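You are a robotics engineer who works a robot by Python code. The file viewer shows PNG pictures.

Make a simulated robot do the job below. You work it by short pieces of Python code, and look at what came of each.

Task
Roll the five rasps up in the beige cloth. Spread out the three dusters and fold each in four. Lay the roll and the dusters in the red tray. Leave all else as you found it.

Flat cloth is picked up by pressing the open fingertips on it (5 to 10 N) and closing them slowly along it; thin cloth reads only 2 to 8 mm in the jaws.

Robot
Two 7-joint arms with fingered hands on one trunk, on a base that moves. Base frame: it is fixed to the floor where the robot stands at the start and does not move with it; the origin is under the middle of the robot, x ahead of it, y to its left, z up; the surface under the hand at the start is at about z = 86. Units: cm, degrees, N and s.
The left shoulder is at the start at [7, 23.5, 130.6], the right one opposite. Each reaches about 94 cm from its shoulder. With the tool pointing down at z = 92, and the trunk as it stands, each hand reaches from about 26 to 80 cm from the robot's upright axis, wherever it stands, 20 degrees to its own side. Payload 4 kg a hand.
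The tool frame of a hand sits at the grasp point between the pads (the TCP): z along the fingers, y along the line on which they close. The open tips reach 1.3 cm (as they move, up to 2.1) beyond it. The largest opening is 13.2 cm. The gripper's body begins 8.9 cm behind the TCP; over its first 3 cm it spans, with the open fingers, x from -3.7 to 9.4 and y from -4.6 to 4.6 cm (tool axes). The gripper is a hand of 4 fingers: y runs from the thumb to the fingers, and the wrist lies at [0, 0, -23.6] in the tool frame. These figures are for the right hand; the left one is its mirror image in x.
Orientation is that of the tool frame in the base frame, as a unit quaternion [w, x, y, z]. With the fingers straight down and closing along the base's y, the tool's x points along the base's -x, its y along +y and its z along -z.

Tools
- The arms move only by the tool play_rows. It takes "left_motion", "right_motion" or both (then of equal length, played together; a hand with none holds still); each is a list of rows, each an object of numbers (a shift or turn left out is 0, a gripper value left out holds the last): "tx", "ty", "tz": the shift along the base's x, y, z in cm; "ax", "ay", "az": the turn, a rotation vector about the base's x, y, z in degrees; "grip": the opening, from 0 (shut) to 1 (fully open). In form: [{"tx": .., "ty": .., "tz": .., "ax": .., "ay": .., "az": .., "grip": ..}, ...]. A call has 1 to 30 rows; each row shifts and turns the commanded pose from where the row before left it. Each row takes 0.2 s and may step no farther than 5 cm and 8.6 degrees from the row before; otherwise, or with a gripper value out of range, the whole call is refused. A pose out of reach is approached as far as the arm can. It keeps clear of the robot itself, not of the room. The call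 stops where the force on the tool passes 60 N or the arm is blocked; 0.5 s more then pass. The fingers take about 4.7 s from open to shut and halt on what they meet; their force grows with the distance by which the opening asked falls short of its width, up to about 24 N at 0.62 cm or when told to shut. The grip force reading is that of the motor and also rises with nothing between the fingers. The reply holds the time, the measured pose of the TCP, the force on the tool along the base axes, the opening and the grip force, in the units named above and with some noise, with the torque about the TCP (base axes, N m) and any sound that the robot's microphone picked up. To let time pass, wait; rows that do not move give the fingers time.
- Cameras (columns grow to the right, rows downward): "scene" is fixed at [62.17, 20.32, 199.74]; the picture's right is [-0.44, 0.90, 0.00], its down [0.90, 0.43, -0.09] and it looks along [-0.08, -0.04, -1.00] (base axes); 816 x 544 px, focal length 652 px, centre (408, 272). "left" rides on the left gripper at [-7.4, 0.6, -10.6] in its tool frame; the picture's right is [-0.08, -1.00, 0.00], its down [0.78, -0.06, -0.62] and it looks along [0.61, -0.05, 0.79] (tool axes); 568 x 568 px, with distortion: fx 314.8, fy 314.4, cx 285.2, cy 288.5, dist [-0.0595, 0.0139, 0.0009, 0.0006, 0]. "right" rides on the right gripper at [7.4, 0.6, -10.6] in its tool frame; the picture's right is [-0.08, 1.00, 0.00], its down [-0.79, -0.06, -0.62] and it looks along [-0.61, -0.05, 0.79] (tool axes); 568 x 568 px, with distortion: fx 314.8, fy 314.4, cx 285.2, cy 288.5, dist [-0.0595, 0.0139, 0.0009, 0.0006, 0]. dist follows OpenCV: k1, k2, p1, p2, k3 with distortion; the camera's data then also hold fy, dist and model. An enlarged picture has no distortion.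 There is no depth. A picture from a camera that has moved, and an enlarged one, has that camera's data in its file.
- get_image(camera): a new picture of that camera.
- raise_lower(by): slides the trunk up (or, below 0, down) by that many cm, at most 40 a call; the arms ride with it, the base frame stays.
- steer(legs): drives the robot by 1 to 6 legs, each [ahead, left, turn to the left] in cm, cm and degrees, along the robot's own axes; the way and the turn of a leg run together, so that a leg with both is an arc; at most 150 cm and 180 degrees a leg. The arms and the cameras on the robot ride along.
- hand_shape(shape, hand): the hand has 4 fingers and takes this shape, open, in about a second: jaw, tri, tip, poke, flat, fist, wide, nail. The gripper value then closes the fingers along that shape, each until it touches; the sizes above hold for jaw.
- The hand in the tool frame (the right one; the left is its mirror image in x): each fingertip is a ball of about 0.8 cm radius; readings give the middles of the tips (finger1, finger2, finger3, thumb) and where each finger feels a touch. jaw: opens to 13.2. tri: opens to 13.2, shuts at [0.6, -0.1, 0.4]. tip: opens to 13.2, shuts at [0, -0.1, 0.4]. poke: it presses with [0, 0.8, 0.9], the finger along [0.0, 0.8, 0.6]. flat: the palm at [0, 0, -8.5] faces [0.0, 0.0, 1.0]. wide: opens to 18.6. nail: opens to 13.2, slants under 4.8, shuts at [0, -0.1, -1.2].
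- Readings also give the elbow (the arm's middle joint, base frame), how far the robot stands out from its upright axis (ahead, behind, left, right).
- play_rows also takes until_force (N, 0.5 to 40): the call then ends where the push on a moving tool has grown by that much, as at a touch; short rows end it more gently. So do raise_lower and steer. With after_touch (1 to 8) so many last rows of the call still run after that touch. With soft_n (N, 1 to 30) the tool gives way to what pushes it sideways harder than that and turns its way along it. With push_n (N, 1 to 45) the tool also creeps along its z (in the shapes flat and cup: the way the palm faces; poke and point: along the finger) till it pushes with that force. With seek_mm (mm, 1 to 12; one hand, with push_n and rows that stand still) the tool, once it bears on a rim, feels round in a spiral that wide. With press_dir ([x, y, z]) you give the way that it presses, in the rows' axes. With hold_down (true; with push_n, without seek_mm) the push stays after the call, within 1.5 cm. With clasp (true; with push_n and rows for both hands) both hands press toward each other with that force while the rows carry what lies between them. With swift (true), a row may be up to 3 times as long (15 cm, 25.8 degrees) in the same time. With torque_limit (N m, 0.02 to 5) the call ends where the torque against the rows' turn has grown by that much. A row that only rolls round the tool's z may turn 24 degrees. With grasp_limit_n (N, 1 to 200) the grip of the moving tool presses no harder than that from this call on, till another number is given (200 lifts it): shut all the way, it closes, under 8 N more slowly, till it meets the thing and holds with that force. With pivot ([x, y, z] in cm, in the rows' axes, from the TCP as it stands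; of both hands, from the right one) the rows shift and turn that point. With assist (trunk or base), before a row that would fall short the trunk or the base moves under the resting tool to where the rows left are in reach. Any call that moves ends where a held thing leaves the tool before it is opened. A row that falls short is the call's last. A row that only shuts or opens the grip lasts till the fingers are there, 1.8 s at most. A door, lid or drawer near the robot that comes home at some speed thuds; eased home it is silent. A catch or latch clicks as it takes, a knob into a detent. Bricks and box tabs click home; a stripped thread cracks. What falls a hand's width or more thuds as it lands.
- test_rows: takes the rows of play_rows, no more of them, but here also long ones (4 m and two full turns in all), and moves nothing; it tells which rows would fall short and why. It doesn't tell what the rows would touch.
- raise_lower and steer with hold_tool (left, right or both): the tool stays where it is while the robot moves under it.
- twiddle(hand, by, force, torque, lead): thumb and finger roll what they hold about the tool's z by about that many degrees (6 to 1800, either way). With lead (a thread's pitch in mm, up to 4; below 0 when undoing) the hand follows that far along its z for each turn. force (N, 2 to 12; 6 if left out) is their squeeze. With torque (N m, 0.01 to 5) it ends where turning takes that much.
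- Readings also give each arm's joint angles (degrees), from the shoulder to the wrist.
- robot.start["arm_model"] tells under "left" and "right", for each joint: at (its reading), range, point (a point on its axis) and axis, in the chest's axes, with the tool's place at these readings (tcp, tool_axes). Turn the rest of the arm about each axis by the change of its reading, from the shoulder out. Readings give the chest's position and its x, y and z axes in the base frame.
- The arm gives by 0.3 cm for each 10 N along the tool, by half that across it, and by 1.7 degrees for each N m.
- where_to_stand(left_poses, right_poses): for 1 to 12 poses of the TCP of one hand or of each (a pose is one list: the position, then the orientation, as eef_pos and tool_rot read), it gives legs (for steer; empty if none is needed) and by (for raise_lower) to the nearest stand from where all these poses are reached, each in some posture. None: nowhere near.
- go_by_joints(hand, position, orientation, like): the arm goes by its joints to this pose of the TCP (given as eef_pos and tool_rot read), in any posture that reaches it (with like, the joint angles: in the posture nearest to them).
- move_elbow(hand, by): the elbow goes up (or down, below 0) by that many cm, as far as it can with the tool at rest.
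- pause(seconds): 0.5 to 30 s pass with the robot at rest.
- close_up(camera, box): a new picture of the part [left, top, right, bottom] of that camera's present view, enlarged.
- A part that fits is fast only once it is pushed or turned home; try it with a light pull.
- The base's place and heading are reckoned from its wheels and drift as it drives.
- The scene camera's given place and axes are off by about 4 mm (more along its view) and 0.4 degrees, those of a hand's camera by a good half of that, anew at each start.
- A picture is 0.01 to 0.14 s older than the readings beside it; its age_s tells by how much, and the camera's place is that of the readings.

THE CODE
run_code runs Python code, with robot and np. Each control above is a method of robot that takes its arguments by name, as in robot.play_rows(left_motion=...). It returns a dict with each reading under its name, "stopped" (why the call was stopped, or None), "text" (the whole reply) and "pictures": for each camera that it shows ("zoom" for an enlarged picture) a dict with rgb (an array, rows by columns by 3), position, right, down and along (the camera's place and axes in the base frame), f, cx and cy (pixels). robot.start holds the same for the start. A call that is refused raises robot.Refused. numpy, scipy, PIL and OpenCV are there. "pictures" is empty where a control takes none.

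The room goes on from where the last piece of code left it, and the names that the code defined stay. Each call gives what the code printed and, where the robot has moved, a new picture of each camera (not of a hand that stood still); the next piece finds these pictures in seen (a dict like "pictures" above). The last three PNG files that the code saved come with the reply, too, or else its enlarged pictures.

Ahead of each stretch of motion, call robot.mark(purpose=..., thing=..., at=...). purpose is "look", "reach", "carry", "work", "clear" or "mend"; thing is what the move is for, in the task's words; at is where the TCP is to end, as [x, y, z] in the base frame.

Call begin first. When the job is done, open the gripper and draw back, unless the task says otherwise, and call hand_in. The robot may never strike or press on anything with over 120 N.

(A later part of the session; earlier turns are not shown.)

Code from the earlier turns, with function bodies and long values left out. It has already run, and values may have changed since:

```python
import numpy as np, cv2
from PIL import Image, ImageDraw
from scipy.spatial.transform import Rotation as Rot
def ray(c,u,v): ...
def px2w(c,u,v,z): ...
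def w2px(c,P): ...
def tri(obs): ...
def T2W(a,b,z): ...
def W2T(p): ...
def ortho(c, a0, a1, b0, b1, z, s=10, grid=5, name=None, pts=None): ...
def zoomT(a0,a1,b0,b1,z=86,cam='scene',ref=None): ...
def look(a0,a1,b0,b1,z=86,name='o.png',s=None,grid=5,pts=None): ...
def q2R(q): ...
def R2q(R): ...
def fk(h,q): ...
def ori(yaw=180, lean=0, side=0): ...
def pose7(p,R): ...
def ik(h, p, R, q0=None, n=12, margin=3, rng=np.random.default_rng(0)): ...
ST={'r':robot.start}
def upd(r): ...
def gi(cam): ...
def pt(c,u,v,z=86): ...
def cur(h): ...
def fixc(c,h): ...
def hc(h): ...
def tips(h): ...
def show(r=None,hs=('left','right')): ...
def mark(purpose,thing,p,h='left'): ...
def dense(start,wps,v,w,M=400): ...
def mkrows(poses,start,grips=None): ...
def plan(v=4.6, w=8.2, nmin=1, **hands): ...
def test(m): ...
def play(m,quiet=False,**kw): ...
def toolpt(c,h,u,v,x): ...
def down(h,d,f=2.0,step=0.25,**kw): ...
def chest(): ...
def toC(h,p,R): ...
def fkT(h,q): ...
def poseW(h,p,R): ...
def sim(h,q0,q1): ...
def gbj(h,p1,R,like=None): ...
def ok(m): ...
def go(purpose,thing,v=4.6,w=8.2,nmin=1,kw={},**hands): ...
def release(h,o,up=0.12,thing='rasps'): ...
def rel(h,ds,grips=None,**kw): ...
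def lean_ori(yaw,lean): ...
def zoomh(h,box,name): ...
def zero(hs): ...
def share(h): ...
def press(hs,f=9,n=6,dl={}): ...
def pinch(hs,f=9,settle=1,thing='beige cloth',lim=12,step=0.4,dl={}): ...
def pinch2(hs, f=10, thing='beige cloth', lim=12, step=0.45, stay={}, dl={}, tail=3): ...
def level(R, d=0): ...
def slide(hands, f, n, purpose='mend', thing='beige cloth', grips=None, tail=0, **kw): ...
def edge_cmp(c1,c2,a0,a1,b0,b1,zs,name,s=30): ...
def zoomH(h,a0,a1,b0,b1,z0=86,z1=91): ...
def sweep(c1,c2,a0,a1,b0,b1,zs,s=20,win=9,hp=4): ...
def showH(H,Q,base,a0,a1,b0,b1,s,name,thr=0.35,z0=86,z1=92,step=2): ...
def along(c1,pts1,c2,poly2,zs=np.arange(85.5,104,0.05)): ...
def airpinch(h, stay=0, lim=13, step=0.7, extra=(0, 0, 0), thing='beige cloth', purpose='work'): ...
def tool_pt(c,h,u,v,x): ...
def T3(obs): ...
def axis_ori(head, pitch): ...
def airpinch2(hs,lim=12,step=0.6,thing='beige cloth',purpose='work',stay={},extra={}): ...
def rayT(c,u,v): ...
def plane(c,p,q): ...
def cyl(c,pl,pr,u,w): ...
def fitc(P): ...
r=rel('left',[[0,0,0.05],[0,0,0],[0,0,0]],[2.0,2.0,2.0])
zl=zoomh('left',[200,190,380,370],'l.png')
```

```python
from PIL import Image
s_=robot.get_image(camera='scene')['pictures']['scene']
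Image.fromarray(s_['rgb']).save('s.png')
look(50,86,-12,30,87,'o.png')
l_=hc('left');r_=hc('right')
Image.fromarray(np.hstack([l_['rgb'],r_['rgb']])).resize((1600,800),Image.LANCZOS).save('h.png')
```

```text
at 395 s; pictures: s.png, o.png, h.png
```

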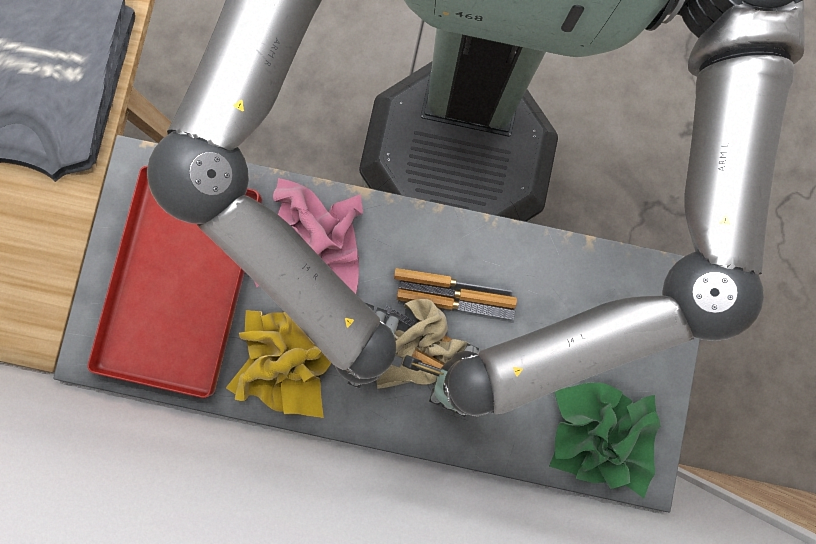

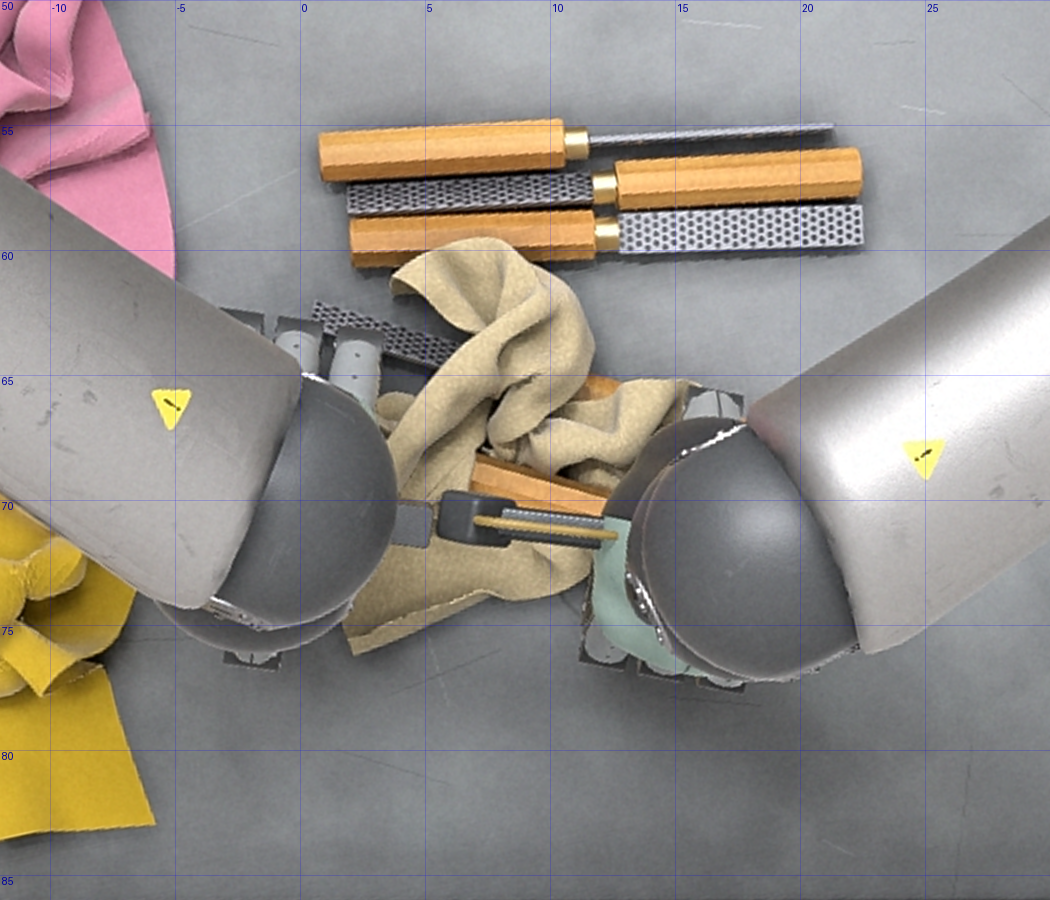

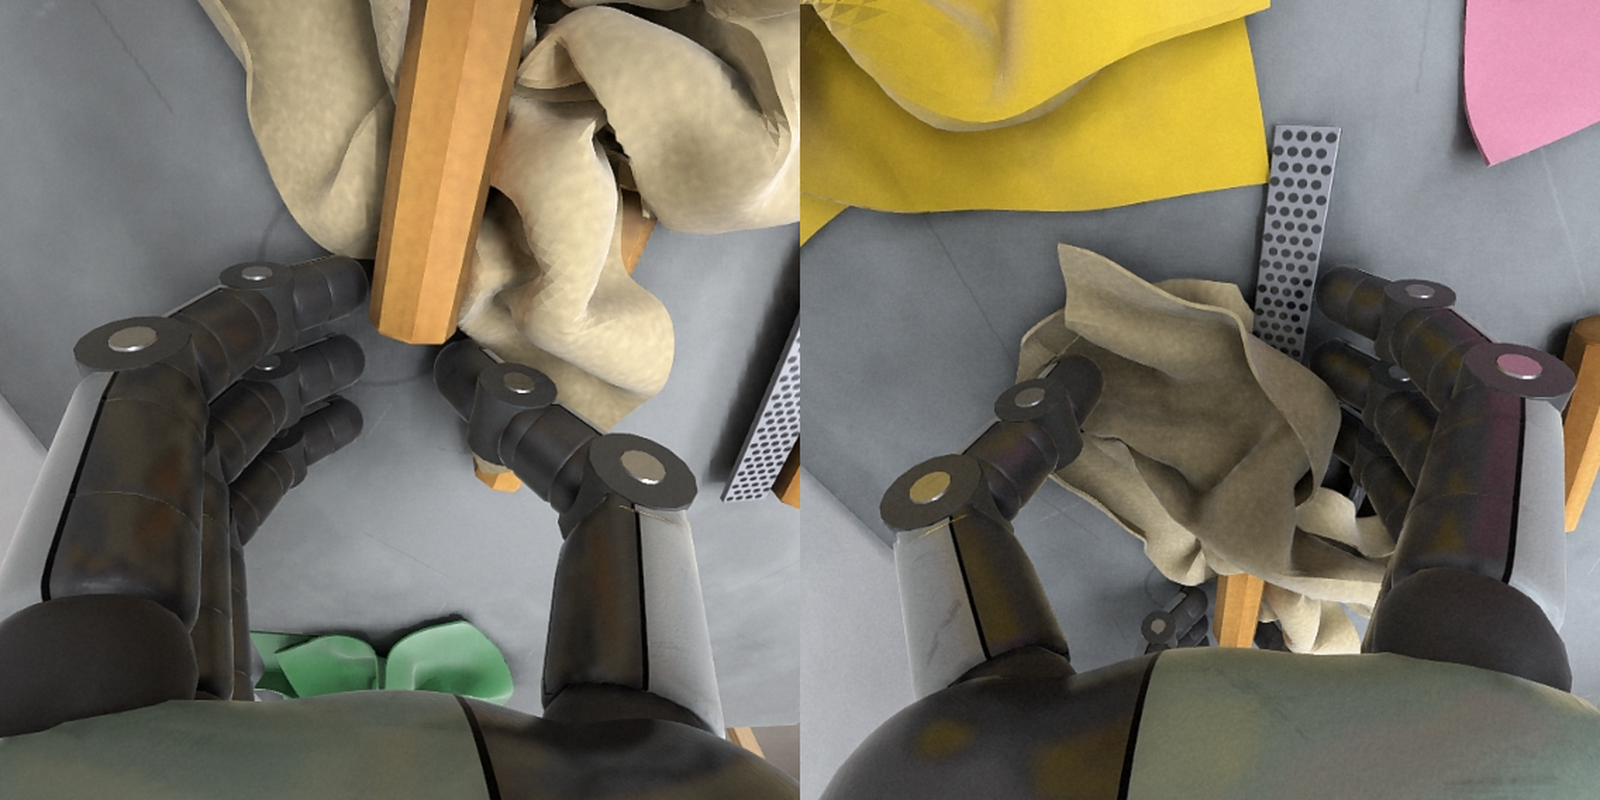

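```python
zl=zoomh('left',[190,0,470,280],'zl.png')
zr=zoomh('right',[200,60,480,340],'zr.png')
zs=zoomT(64,76,4,16,88);Image.fromarray(zs['rgb']).save('zs.png')
print(zl['rgb'].shape,zr['rgb'].shape,zs['rgb'].shape)
```

```text
(568, 568, 3) (568, 568, 3) (544, 816, 3)
at 395 s; pictures: zl.png, zr.png, zs.png
```

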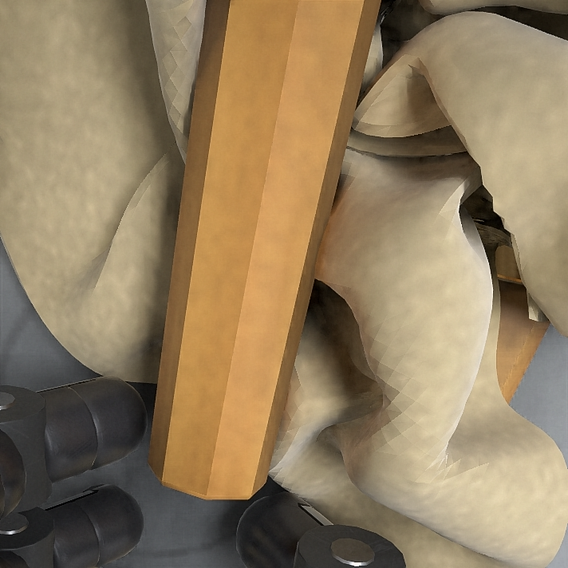

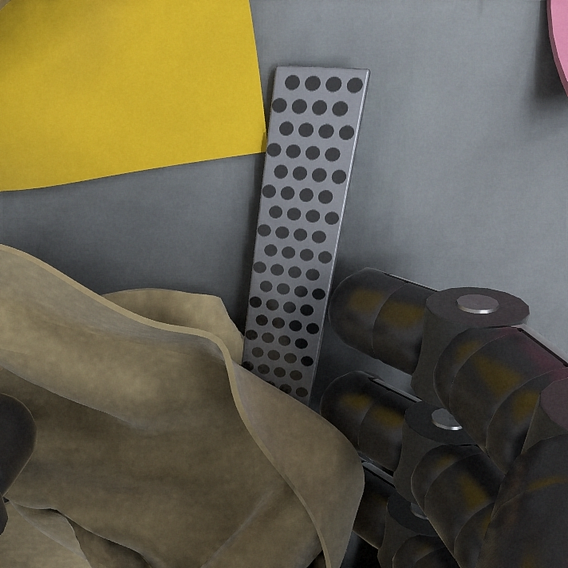

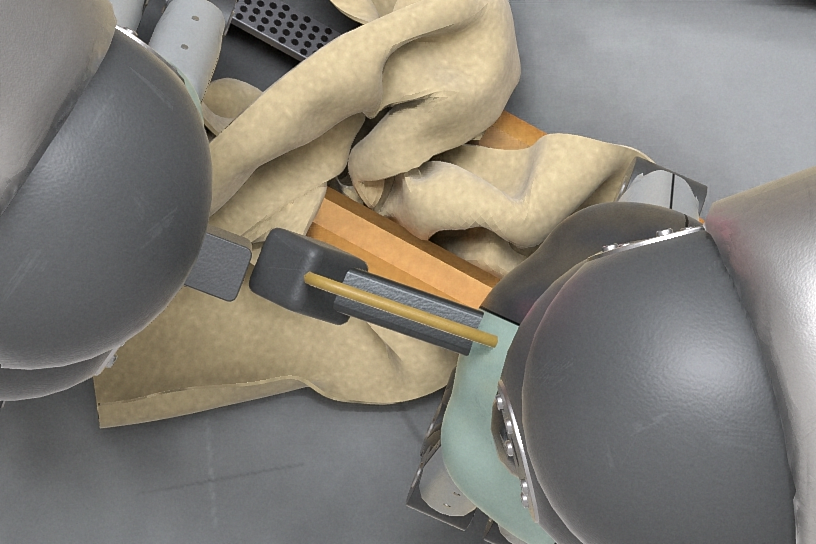

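```python
from scipy.optimize import least_squares
def prj(c,P): return w2px(c,[T2W(*p) for p in np.atleast_2d(P)])
def frame(hd,pt):
    d=np.array([np.cos(pt)*np.sin(hd),-np.cos(pt)*np.cos(hd),np.sin(pt)])  # butt->tip (towards -b)
    e1=np.cross([0,0,1.],d);e1/=np.linalg.norm(e1);e2=np.cross(d,e1);return d,e1,e2
lines=[((149,464),(207,0)),((162,483),(229,0)),((209,495),(299,0)),((252,494),(364,0)),((267,480),(381,0))]
def res(x,R=1.028,wt=0.0):
    p=x[:3];d,e1,e2=frame(x[3],x[4]);out=[]
    for i,(pb,pt) in enumerate(lines):
        an=x[5]+np.radians(45*(i-2));o=p+R*(np.cos(an)*e2-np.sin(an)*e1)
        A,B=prj(zl,[o,o+d*5]);t=(B-A)/np.linalg.norm(B-A);n=np.array([-t[1],t[0]])
        out+=[(np.array(pb)-A)@n,(np.array(pt)-A)@n,0.3*(np.array(pb)-A)@t]
    tp=prj(zr,[p+d*20.6])[0];out+=list(wt*(tp-np.array([322.5,68])))
    return np.array(out)
for wt in (0,0.1):
    f=least_squares(res,[71,13.5,88.7,-0.3,-0.1,0],kwargs=dict(wt=wt));x=f.x;d,e1,e2=frame(x[3],x[4])
    print(np.round(x[:3],2),np.round(np.degrees(x[3:]),1),np.round(f.fun,1),'tip',np.round(x[:3]+20.6*d,2),e1,prj(zr,[x[:3]+20.6*d]))
print([np.round(W2T(px2w(zr,u_,v_,z_)),2) for z_ in (86.3,87) for u_,v_ in((275,67),(370,69))])
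print(np.round(tips('left'),2));print(np.round(tips('right'),2))
print(prj(zs,[x[:3]+d*t+e2*1.03 for t in (2,4,6)]))
```

```text
[70.86 12.15 88.77] [-15.5  -6.2  -2. ] [ 0.3  0.9 -0.5 -1.  -1.2 -0.6  1.2  0.4  0.3 -0.4  0.1  0.4 -0.3 -0.1  0.4 -0.  -0. ] tip [65.39 -7.58 86.54] [ 0.96 -0.27  0.  ] [[320.04 -11.03]]
[70.87 12.2  88.77] [-15.6  -7.2  -2.1] [ 0.3 -0.2  0.2 -0.9 -2.  -0.   1.4  0.4  0.8 -0.2  0.8  1.  -0.3  0.8  1.2 -0.6 -7.1] tip [65.37 -7.48 86.18] [ 0.96 -0.27  0.  ] [[316.35  -3.28]]
[array([66.14, -6.71, 86.3 ]), array([64.6 , -6.33, 86.3 ]), array([66.25, -6.79, 87.  ]), array([64.79, -6.43, 87.  ])]
[[72.76 12.02 87.02]
 [73.19 14.41 86.95]
 [73.69 16.72 87.06]
 [69.56 15.07 87.19]]
[[64.96 -2.51 87.32]
 [65.25 -0.18 87.28]
 [65.6   2.1  87.26]
 [73.4  -1.36 87.28]]
[[419.31 287.5 ]
 [356.54 253.81]
 [294.15 220.31]]
at 395 s; pictures: none, as the robot has not moved
```

```python
pB=np.array([70.86,12.15,88.77]);dB,e1B,e2B=frame(np.radians(-15.5),np.radians(-6.2))
def gripB(t,roll,side):
    # thumb near; roll>0: thumb higher ; side>0: hand's top leans to +b
    y=e1B;z=-e2B;R=np.stack([np.cross(y,z),y,z],1)
    R=Rot.from_rotvec(np.radians(roll)*(-dB if np.cross(-dB,-y)[2]>0 else dB)).as_matrix()@R
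    ax=R[:,1];ax=ax if (np.cross(ax,-R[:,2])[1]>0) else -ax
    R=Rot.from_rotvec(np.radians(side)*ax).as_matrix()@R
    return pB+dB*t-R[:,2]*0.5,R
for t,roll,side in [(1.5,20,6),(1.5,20,15),(2.8,20,15),(2.8,20,22),(1.5,20,22),(1.5,-22,15),(2.8,-22,20)]:
    p,R=gripB(t,roll,side)
    m=plan(left=[(p+[0,2,1],R,3),(p,R,3)]);print(t,roll,side,np.round(p,2),np.round(R[:,2],2),ok(m))
```

```text
TEST 5 left hand would fall short: row 4, 5 (row 4: the arm would meet the other arm; short by 1.3 cm and 4.0 degrees; another posture of the arm reaches the last pose; with assist the robot looks for a place from which the rows are in reach)
left fingertips at the last pose, as now bent (base frame): [[66.6, 25.9, 87.9], [66.6, 28.2, 87.9], [66.6, 30.5, 88.0], [63.2, 28.2, 89.4]]
1.5 20 6 [70.63 10.67 89.08] [-0.33  0.09 -0.94] False
1.5 20 15 [70.64 10.75 89.07] [-0.36 -0.07 -0.93] True
2.8 20 15 [70.3   9.5  88.93] [-0.36 -0.07 -0.93] True
2.8 20 22 [70.31  9.56 88.92] [-0.38 -0.18 -0.91] True
1.5 20 22 [70.65 10.8  89.06] [-0.38 -0.18 -0.91] True
1.5 -22 15 [70.31 10.84 89.07] [ 0.31 -0.25 -0.92] True
2.8 -22 20 [69.98  9.63 88.92] [ 0.27 -0.33 -0.9 ] True
at 395 s; pictures: scene
```

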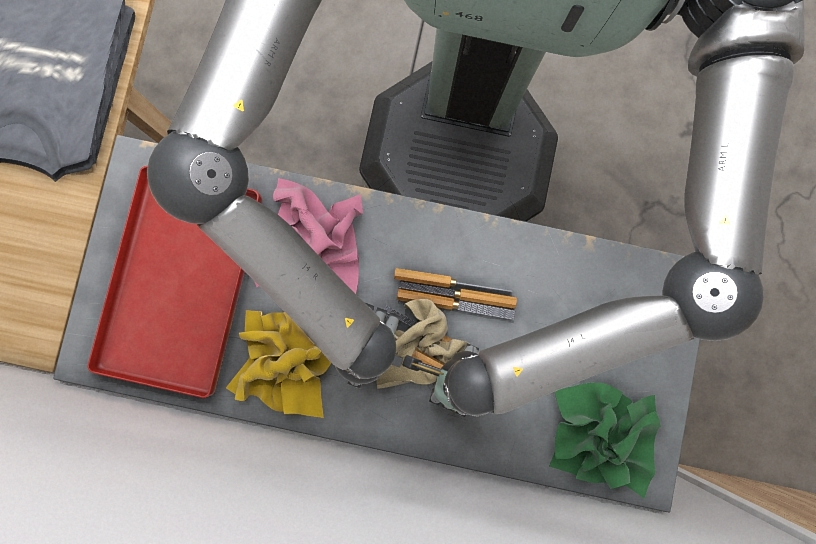

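```python
p,R=gripB(2.6,20,14);p=p+R[:,1]*0.2
p0,R0=cur('left')
go('mend','rasp stuck in the cloth',v=1.6,w=6,left=[(p0+[0.1,0.5,1.6],R0,2.9),(pB-dB*1.0+[0.15,0,1.5],R,2.9),(p+[0,0.2,0.7],R,2.9),(p,R,2.9)])
print(np.round(tips('left'),2))
zl=zoomh('left',[150,60,450,360],'zl.png')
```

```text
t 398.2 stopped None chest [ 12.99  10.88 130.65]
  left T [70.54  9.61 88.95] y [ 0.92 -0.22 -0.34] z [-0.36 -0.05 -0.93] F [-0.51 -0.39 -0.3 ] open 2.79 gf 0.1 q [  91.  -16. -145.   37.  -60.   61.  138.]
  >> right_still pressing with: 14 | left joints allow a turn about the tool's z of: [310.0, -20.0]
[[72.02  6.86 87.9 ]
 [72.35  9.17 87.7 ]
 [72.86 11.35 87.41]
 [68.21 10.06 89.4 ]]
at 398 s; pictures: scene, left, zl.png
```

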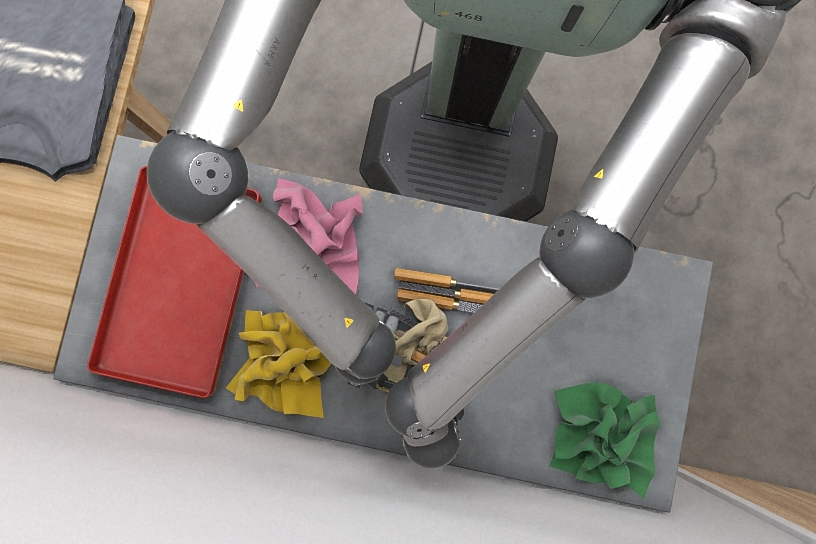

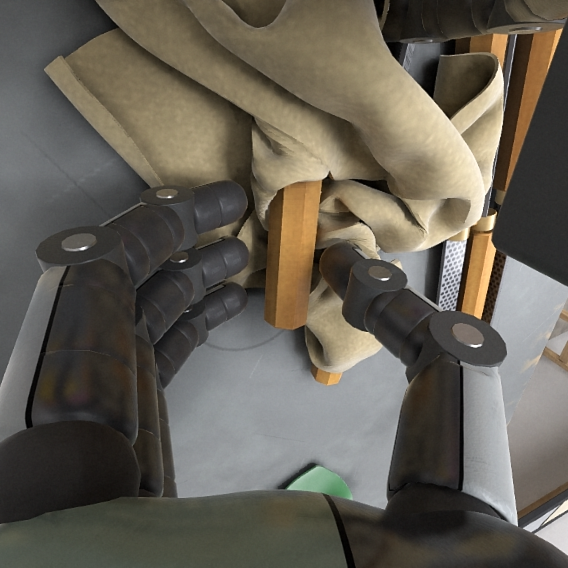

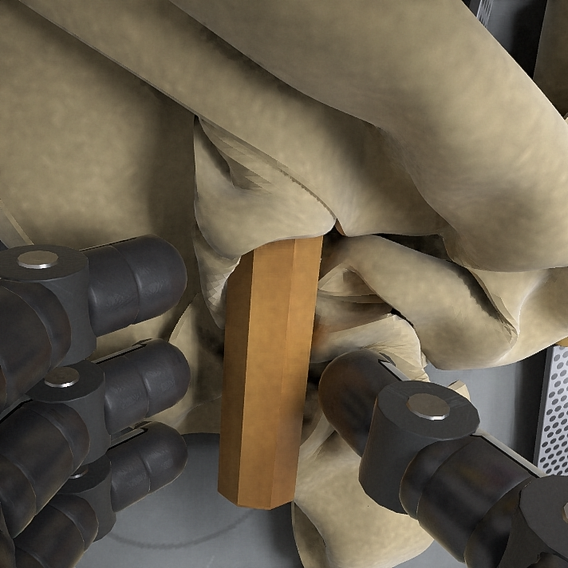

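```python
def fitH(c,lines,idx,x0,R=1.028):
    def res(x):
        p=x[:3];d,e1,e2=frame(x[3],x[4]);out=[]
        for i,(pb,pt) in zip(idx,lines):
            an=x[5]+np.radians(45*i);o=p+R*(np.cos(an)*e2-np.sin(an)*e1)
            A,B=prj(c,[o,o+d*5]);t=(B-A)/np.linalg.norm(B-A);n=np.array([-t[1],t[0]])
            out+=[(np.array(pb)-A)@n,(np.array(pt)-A)@n,0.3*(np.array(pb)-A)@t]
        return np.array(out)
    f=least_squares(res,x0);return f.x,f.fun
x,e=fitH(zl,[((218,492),(229,275)),((237,506),(253,250)),((271,510),(294,238)),((294,500),(321,236))],[-2,-1,0,1],[70.86,12.15,88.77,-0.27,-0.1,0])
print(np.round(x[:3],2),np.round(np.degrees(x[3:]),1),np.round(e,1))
d,e1,e2=frame(x[3],x[4]);p0,R0=cur('left')
for t in (0,2.6,5): print(t,np.round((x[:3]+d*t-p0)@R0,2),np.round((pB+dB*t-p0)@R0,2))
print(ST['r']['left_fingertips'])
print(prj(zl,[pB+1.028*(np.cos(an)*e2B-np.sin(an)*e1B) for an in np.radians(-2+45*np.array([-2,-1,0,1]))]))
```

```text
[70.82 12.21 88.67] [-16.4  -9.5  -3.8] [ 0.   0.4  0.3 -0.5 -0.6 -0.1  0.7  0.4 -0.3 -0.3 -0.2  0.2]
0 [ 2.63 -0.21  0.04] [ 2.56 -0.19 -0.06]
2.6 [ 0.14 -0.19  0.81] [ 0.04 -0.19  0.56]
5 [-2.15 -0.18  1.53] [-2.29 -0.19  1.13]
[[-2.28, 2.31, 0.58], [0.06, 2.18, 0.54], [2.31, 2.28, 0.53], [-0.04, -2.38, 0.39]]
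[[217.47 494.99]
 [237.96 508.99]
 [271.09 512.2 ]
 [294.56 502.41]]
at 398 s; pictures: none, as the robot has not moved
```

```python
p0,R0=cur('left');dd=R0[:,2]*0.27-R0[:,1]*0.1
mark('mend','rasp stuck in the cloth',p0+dd,'left')
r=rel('left',[dd,(0,0,0),(0,0,0),(0,0,0),(0,0,0)],[2.3,0,0,0,0],grasp_limit_n=14)
print(r['left_fingertips']);print(r['text'][-900:])
zl=zoomh('left',[150,60,450,360],'zl.png')
```

```text
t 399.7 stopped None chest [ 12.97  10.87 130.66]
  left T [70.34  9.69 88.78] y [ 0.92 -0.22 -0.34] z [-0.36 -0.05 -0.93] F [-0.51  0.43  1.5 ] open 1.84 gf 4.7 q [  91.  -15. -144.   38.  -61.   60.  137.]
  >> left_mean force: [-0.76, -0.15, 0.96] | left_touch: [-, [-0.04, 0.84, 0.59], [2.3, 0.88, 0.68], [0.07, -0.97, 0.65]] | right_mean force: [-2.08, -1.08, 13.76] | right_still pressing with: 14 | left joints allow a turn about the tool's z of: [320.0, -20.0]
[[-2.29, 1.62, 0.46], [-0.01, 1.5, 0.52], [2.3, 1.62, 0.53], [0.01, -1.57, 0.23]]

left_joint angles: [90.6, -15.4, -144.0, 37.7, -60.7, 60.3, 137.4]
left_elbow: [45.5, 35.4, 128.5]
right_eef_pos: [66.82, 17.33, 87.99]
right_tool_rot: [0.014, 0.74, -0.672, -0.008]
right_force: [-2.1, -1.2, 14.0]
right_mean force: [-2.08, -1.08, 13.76]
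right_still pressing with: 14
right_wrist_torque: [0.1, -0.61, -0.02]
right_opening: 6.44
right_grasp_force: 0.1
right_shape: jaw
right_fingertips: [[2.33, 3.97, 0.47], [-0.02, 4.01, 0.5], [-2.32, 3.99, 0.5], [0.0, -4.22, 0.24]]
right_joint angles: [96.9, 14.2, -123.8, 81.8, -59.8, 12.6, -13.2]
right_elbow: [56.78, -5.19, 133.12]
left joints allow a turn about the tool's z of: [320.0, -20.0]
trunk travel left (down, up): [-78.6, 15.4]
robot x, y, heading: [9.81, 13.62, 13.6]
stands out: [72.0, 29.0, 31.0, 38.0]
chest position: [10.05, 13.62, 130.66]
chest axes: [[0.9709, 0.2396, -0.0027], [-0.2396, 0.9709, 0.0004], [0.0027, 0.0003, 1.0]]
at 400 s; pictures: scene, left, zl.png
```

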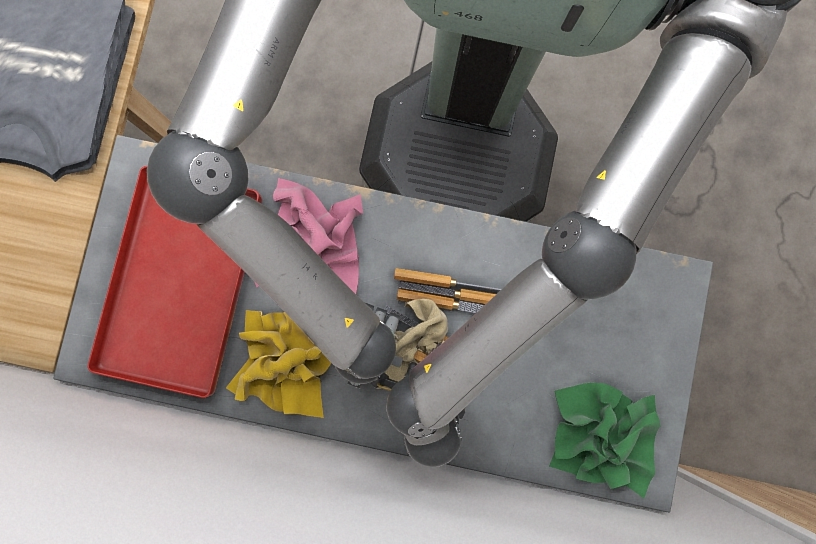

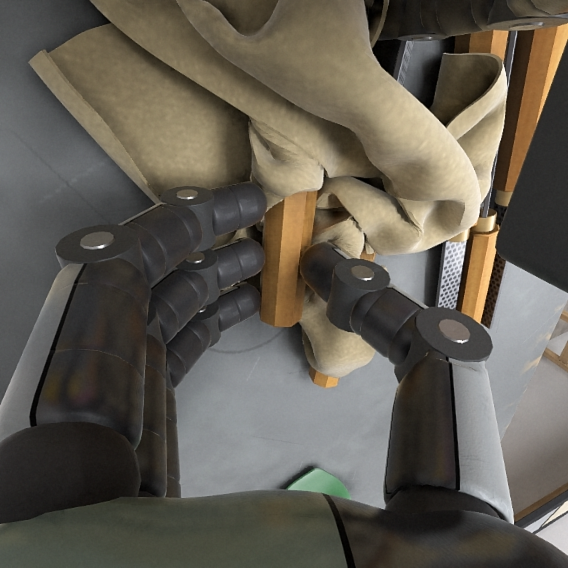

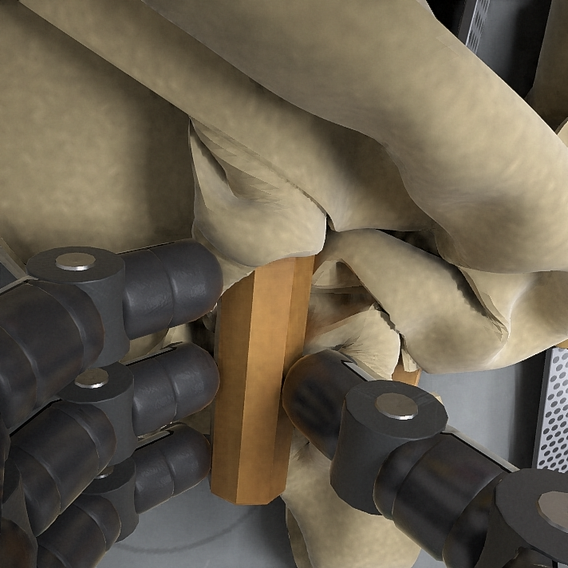

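```python
mark('mend','rasp stuck in the cloth',cur('left')[0]-dB*1.5,'left')
r=rel('left',[(0,0,0)]*3+[-dB*0.3,-dB*0.5,-dB*0.7],[0]*6,grasp_limit_n=14)
print(r['left_fingertips'])
zl=zoomh('left',[150,60,450,360],'zl.png')
```

```text
t 401.4 stopped None chest [ 12.99  10.89 130.65]
  left T [70.74 11.08 88.83] y [ 0.92 -0.22 -0.34] z [-0.36 -0.05 -0.93] F [-0.29 -0.34  0.4 ] open 1.63 gf 4.6 q [  91.  -14. -144.   39.  -61.   60.  136.]
  >> left_touch: [-, -, -, [0.13, -0.75, 0.82]] | right_still pressing with: 14 | left joints allow a turn about the tool's z of: [310.0, -50.0]
[[-2.31, 1.55, 0.47], [-0.01, 1.41, 0.38], [2.32, 1.47, 0.36], [0.01, -1.42, 0.22]]
at 402 s; pictures: scene, left, zl.png
```

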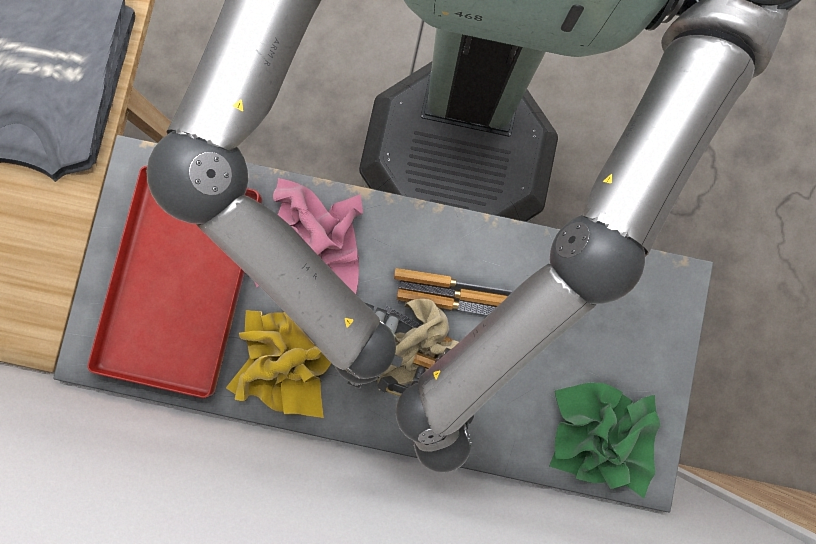

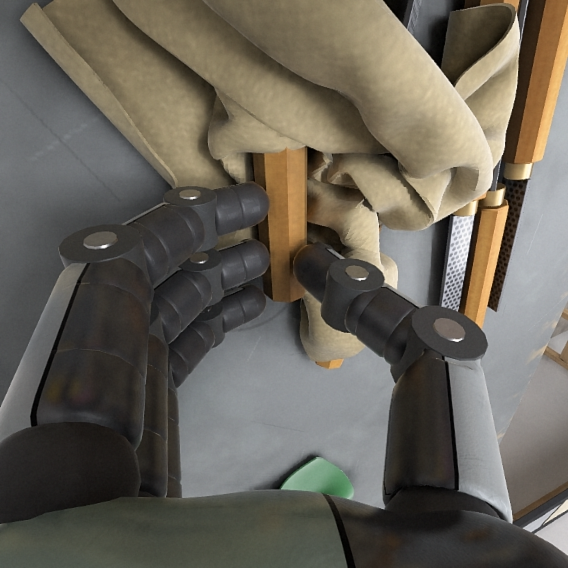

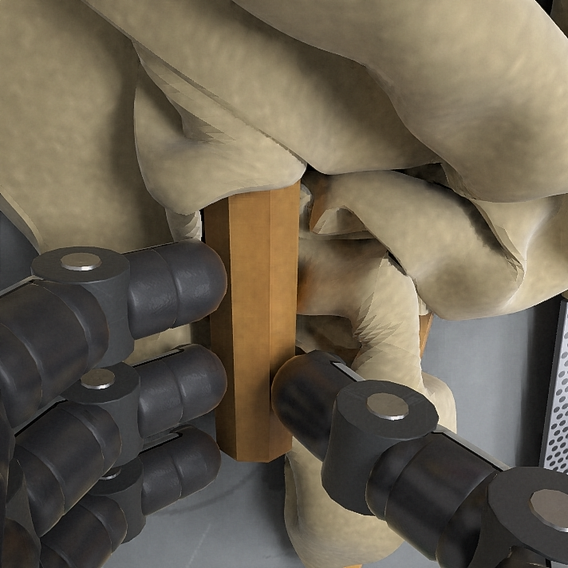

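```python
zl=zoomh('left',[235,140,345,320],'zl.png')
im=Image.fromarray(zl['rgb']);im.resize((im.width*2,im.height*2),Image.LANCZOS).save('zl.png');print(im.size)
```

```text
(568, 568)
at 405 s; pictures: zl.png
```

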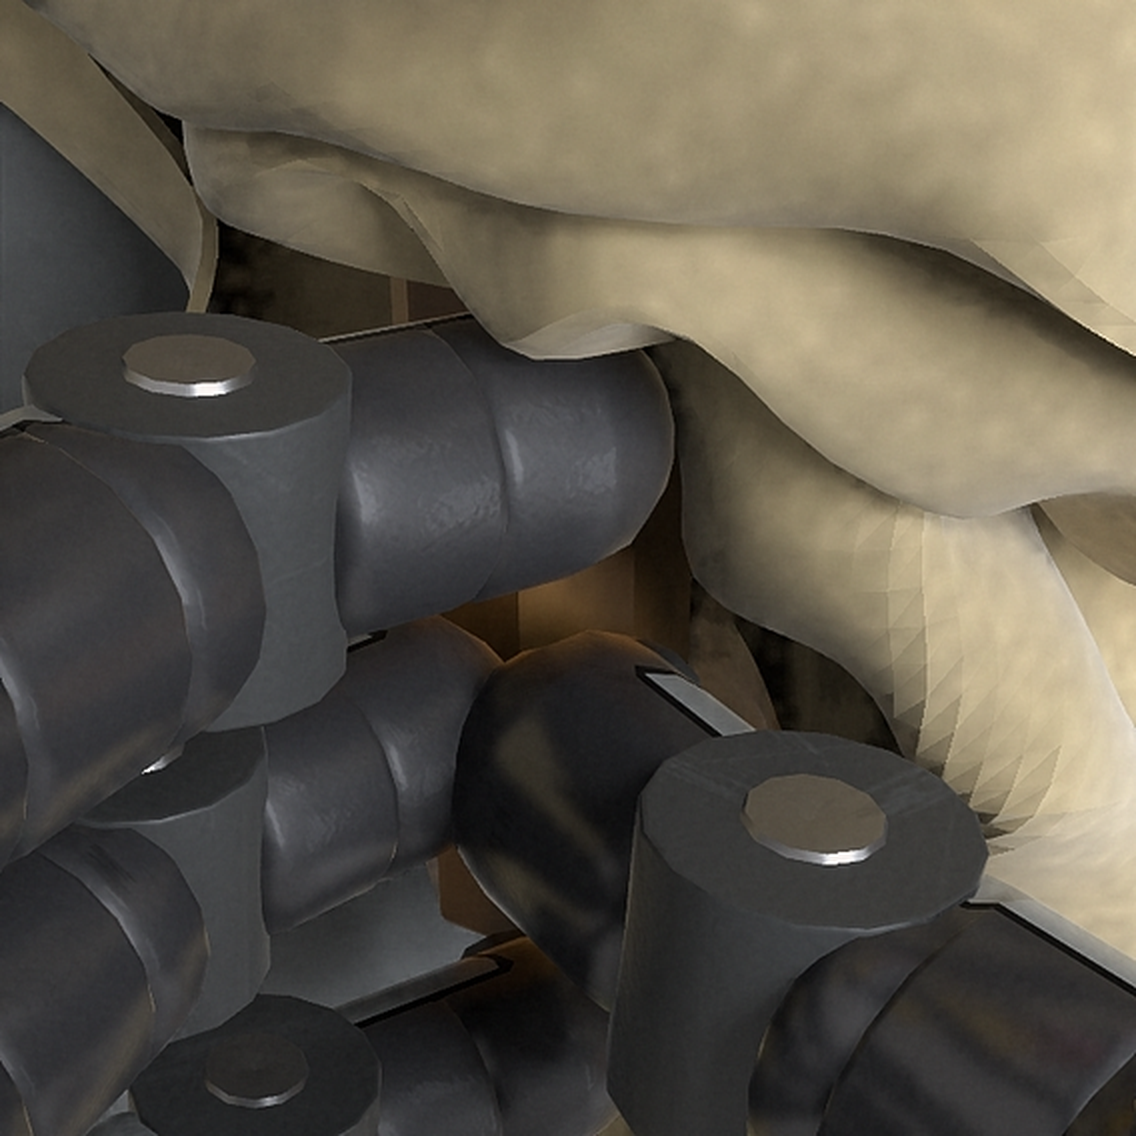

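```python
def views(name='h.png'):
    l_=hc('left');r_=hc('right')
    Image.fromarray(np.hstack([l_['rgb'],r_['rgb']])).resize((1600,800),Image.LANCZOS).save(name);return l_,r_
rr=robot.get_image(camera='left');print({k_:v_ for k_,v_ in rr.items() if k_ not in('pictures','text')} )
look(55,86,-12,25,87,'o.png');l_,r_=views()
```

```text
{'stopped': None, 'taken': ''}
at 408 s; pictures: o.png, h.png
```

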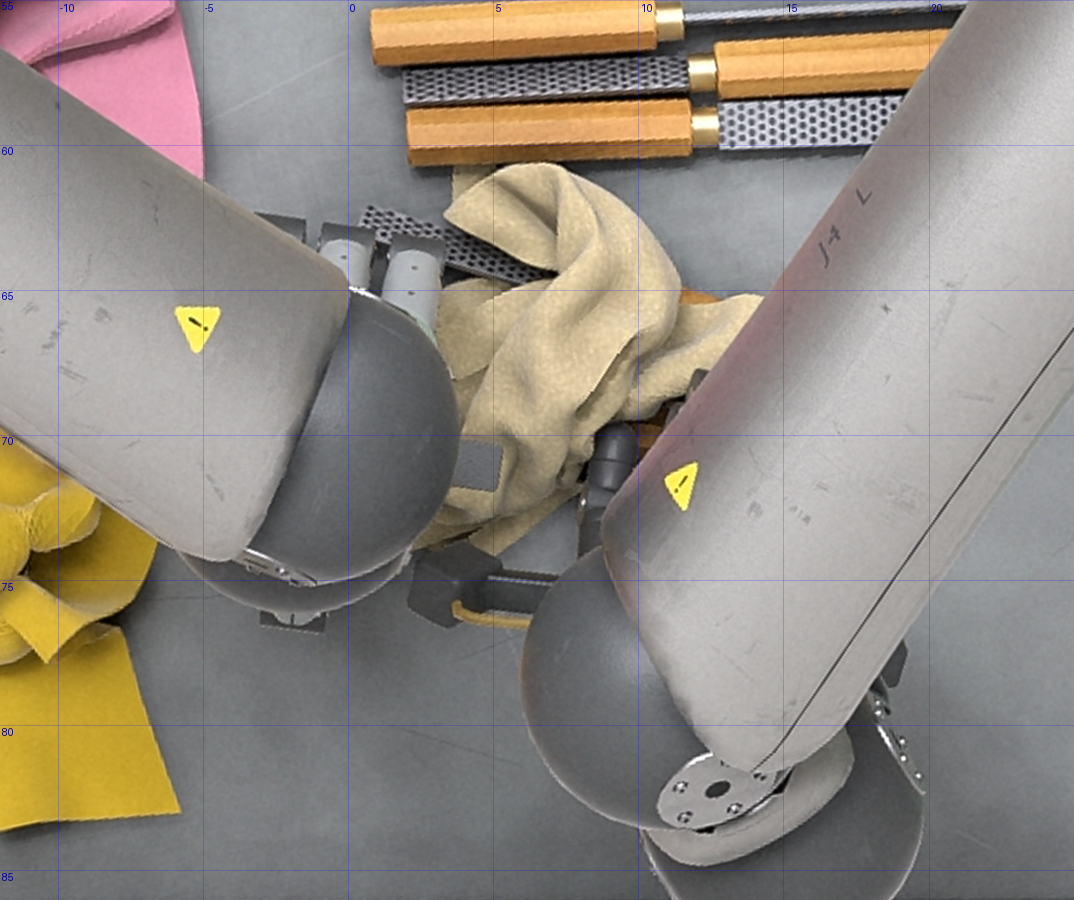

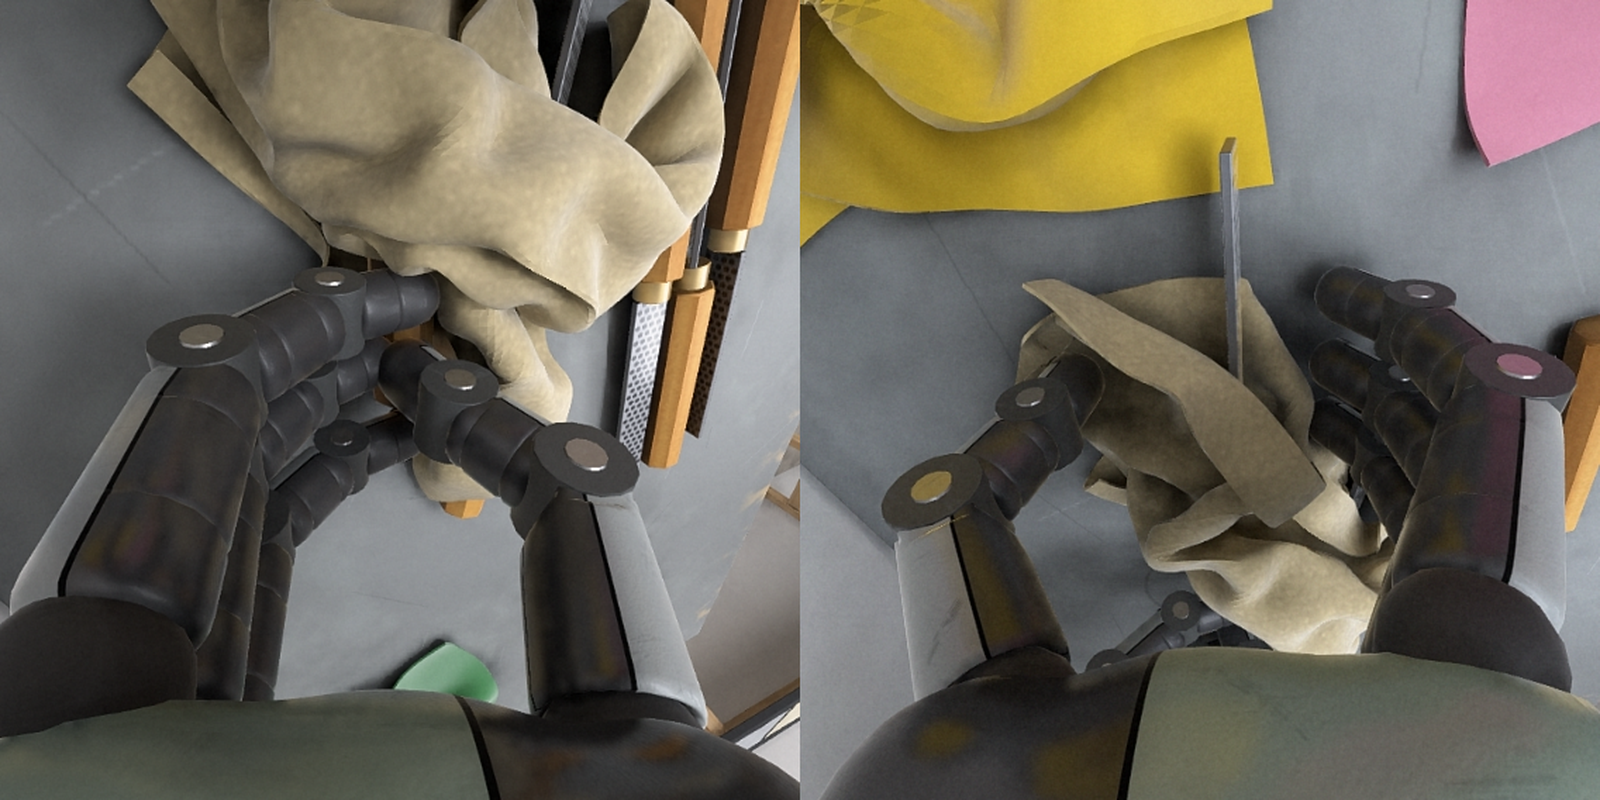

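```python
mark('mend','rasp stuck in the cloth',cur('left')[0]-[0,0,0.3],'left')
r=upd(robot.play_rows(left_motion=[{'tz':-0.15}]*8,until_force=8));show(r)
print(r['left_fingertips']);print(np.round(tips('left'),2))
l_,r_=views()
```

```text
t 409.3 stopped stopped in row 1 (left hand): the held thing left the tool; the commanded pose is now the measured one chest [ 12.97  10.87 130.65]
  left T [70.77 11.09 88.95] y [ 0.92 -0.22 -0.34] z [-0.36 -0.05 -0.93] F [-0.46 -0.2   2.2 ] open 0.0 gf 12.5 q [  91.  -14. -144.   39.  -61.   60.  136.]
  right T [69.22 -0.77 87.64] y [-0.99  0.14  0.03] z [-0.03 -0.   -1.  ] F [-2.49 -0.53 13.6 ] open 6.44 gf 0.0 q [  97.   14. -124.   82.  -60.   13.  -13.]
  >> right_still pressing with: 14 | left joints allow a turn about the tool's z of: [310.0, -50.0] | stopped in row 1 (left hand): the held thing left the tool; the commanded pose is now the measured one
[[-2.33, 0.01, 0.33], [-0.01, 0.92, 0.71], [2.31, -0.3, 0.23], [-0.03, -0.29, 0.2]]
[[70.23  8.8  88.92]
 [71.36 10.85 87.98]
 [70.84 13.4  88.56]
 [70.43 11.12 88.87]]
at 410 s; pictures: scene, left, h.png
```

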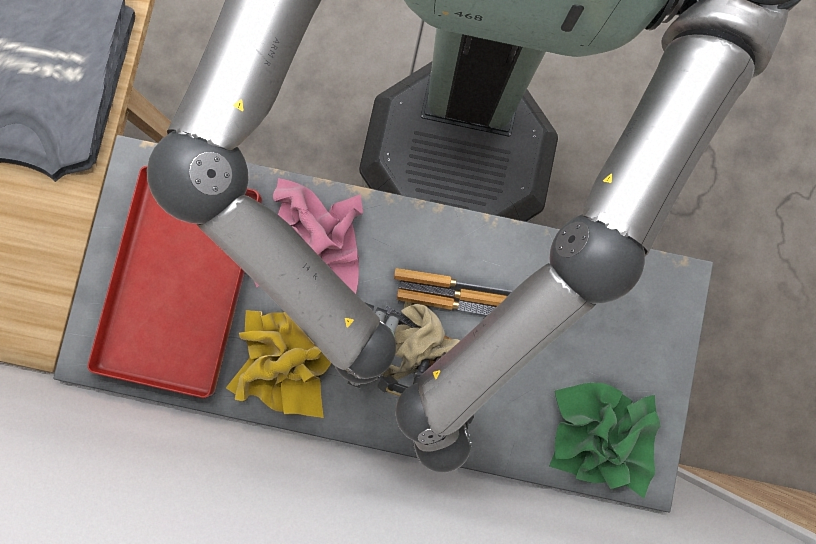

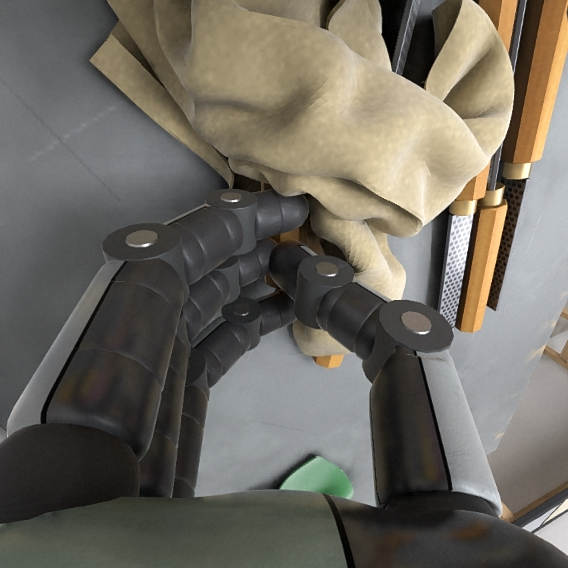

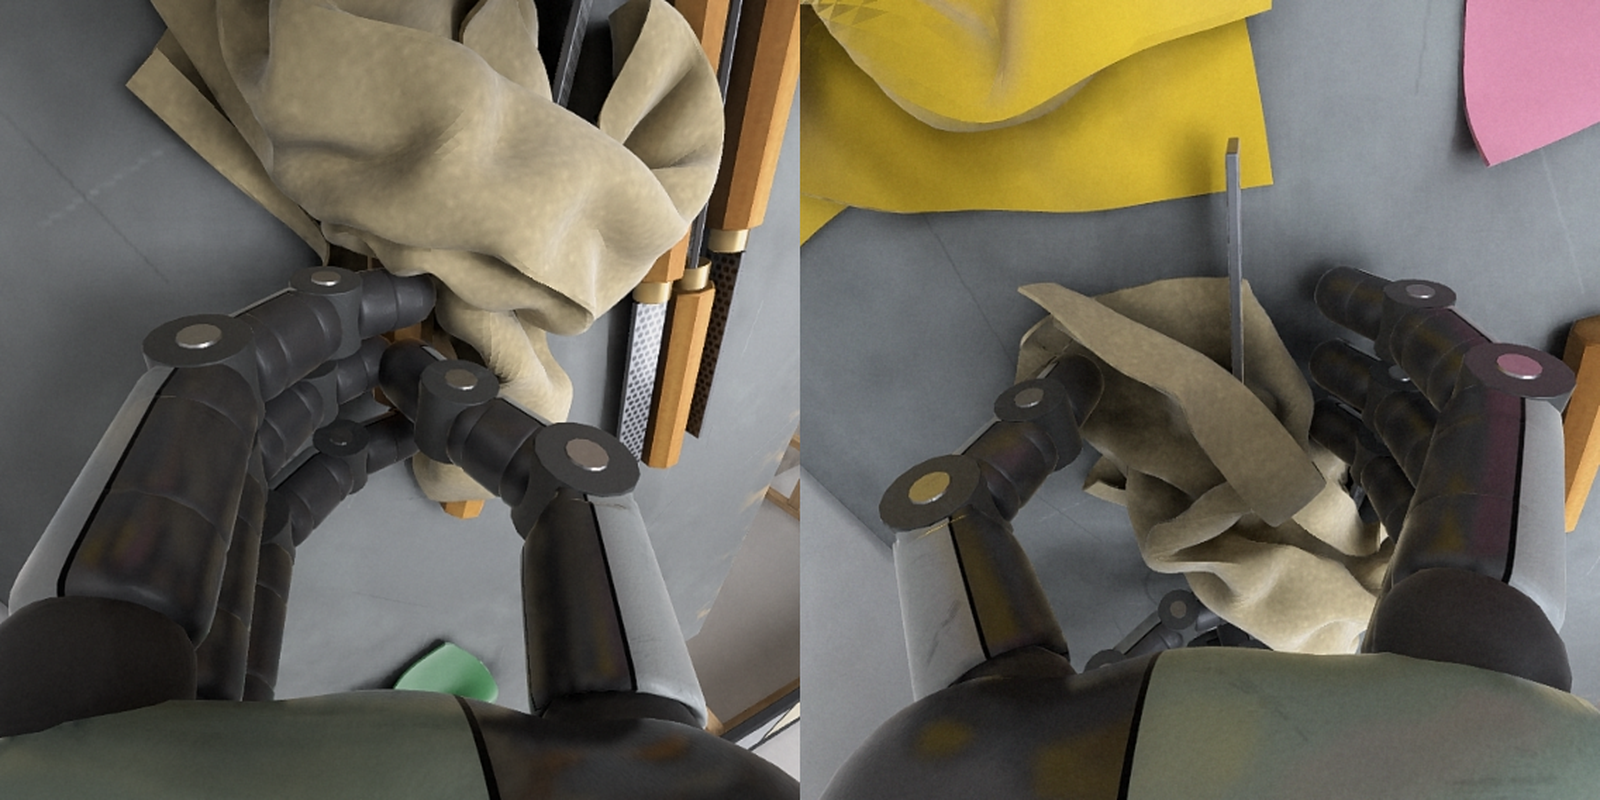

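```python
zl=zoomh('left',[210,160,350,300],'zl.png')
g_=(np.clip(zl['rgb']/255.*1.5,0,1)**0.7*255).astype(np.uint8)
Image.fromarray(g_).resize((1136,1136),Image.LANCZOS).save('zl.png')
zr=zoomh('right',[230,80,400,290],'zr.png');print(zr['rgb'].shape)
```

```text
(568, 568, 3)
at 412 s; pictures: zl.png, zr.png
```

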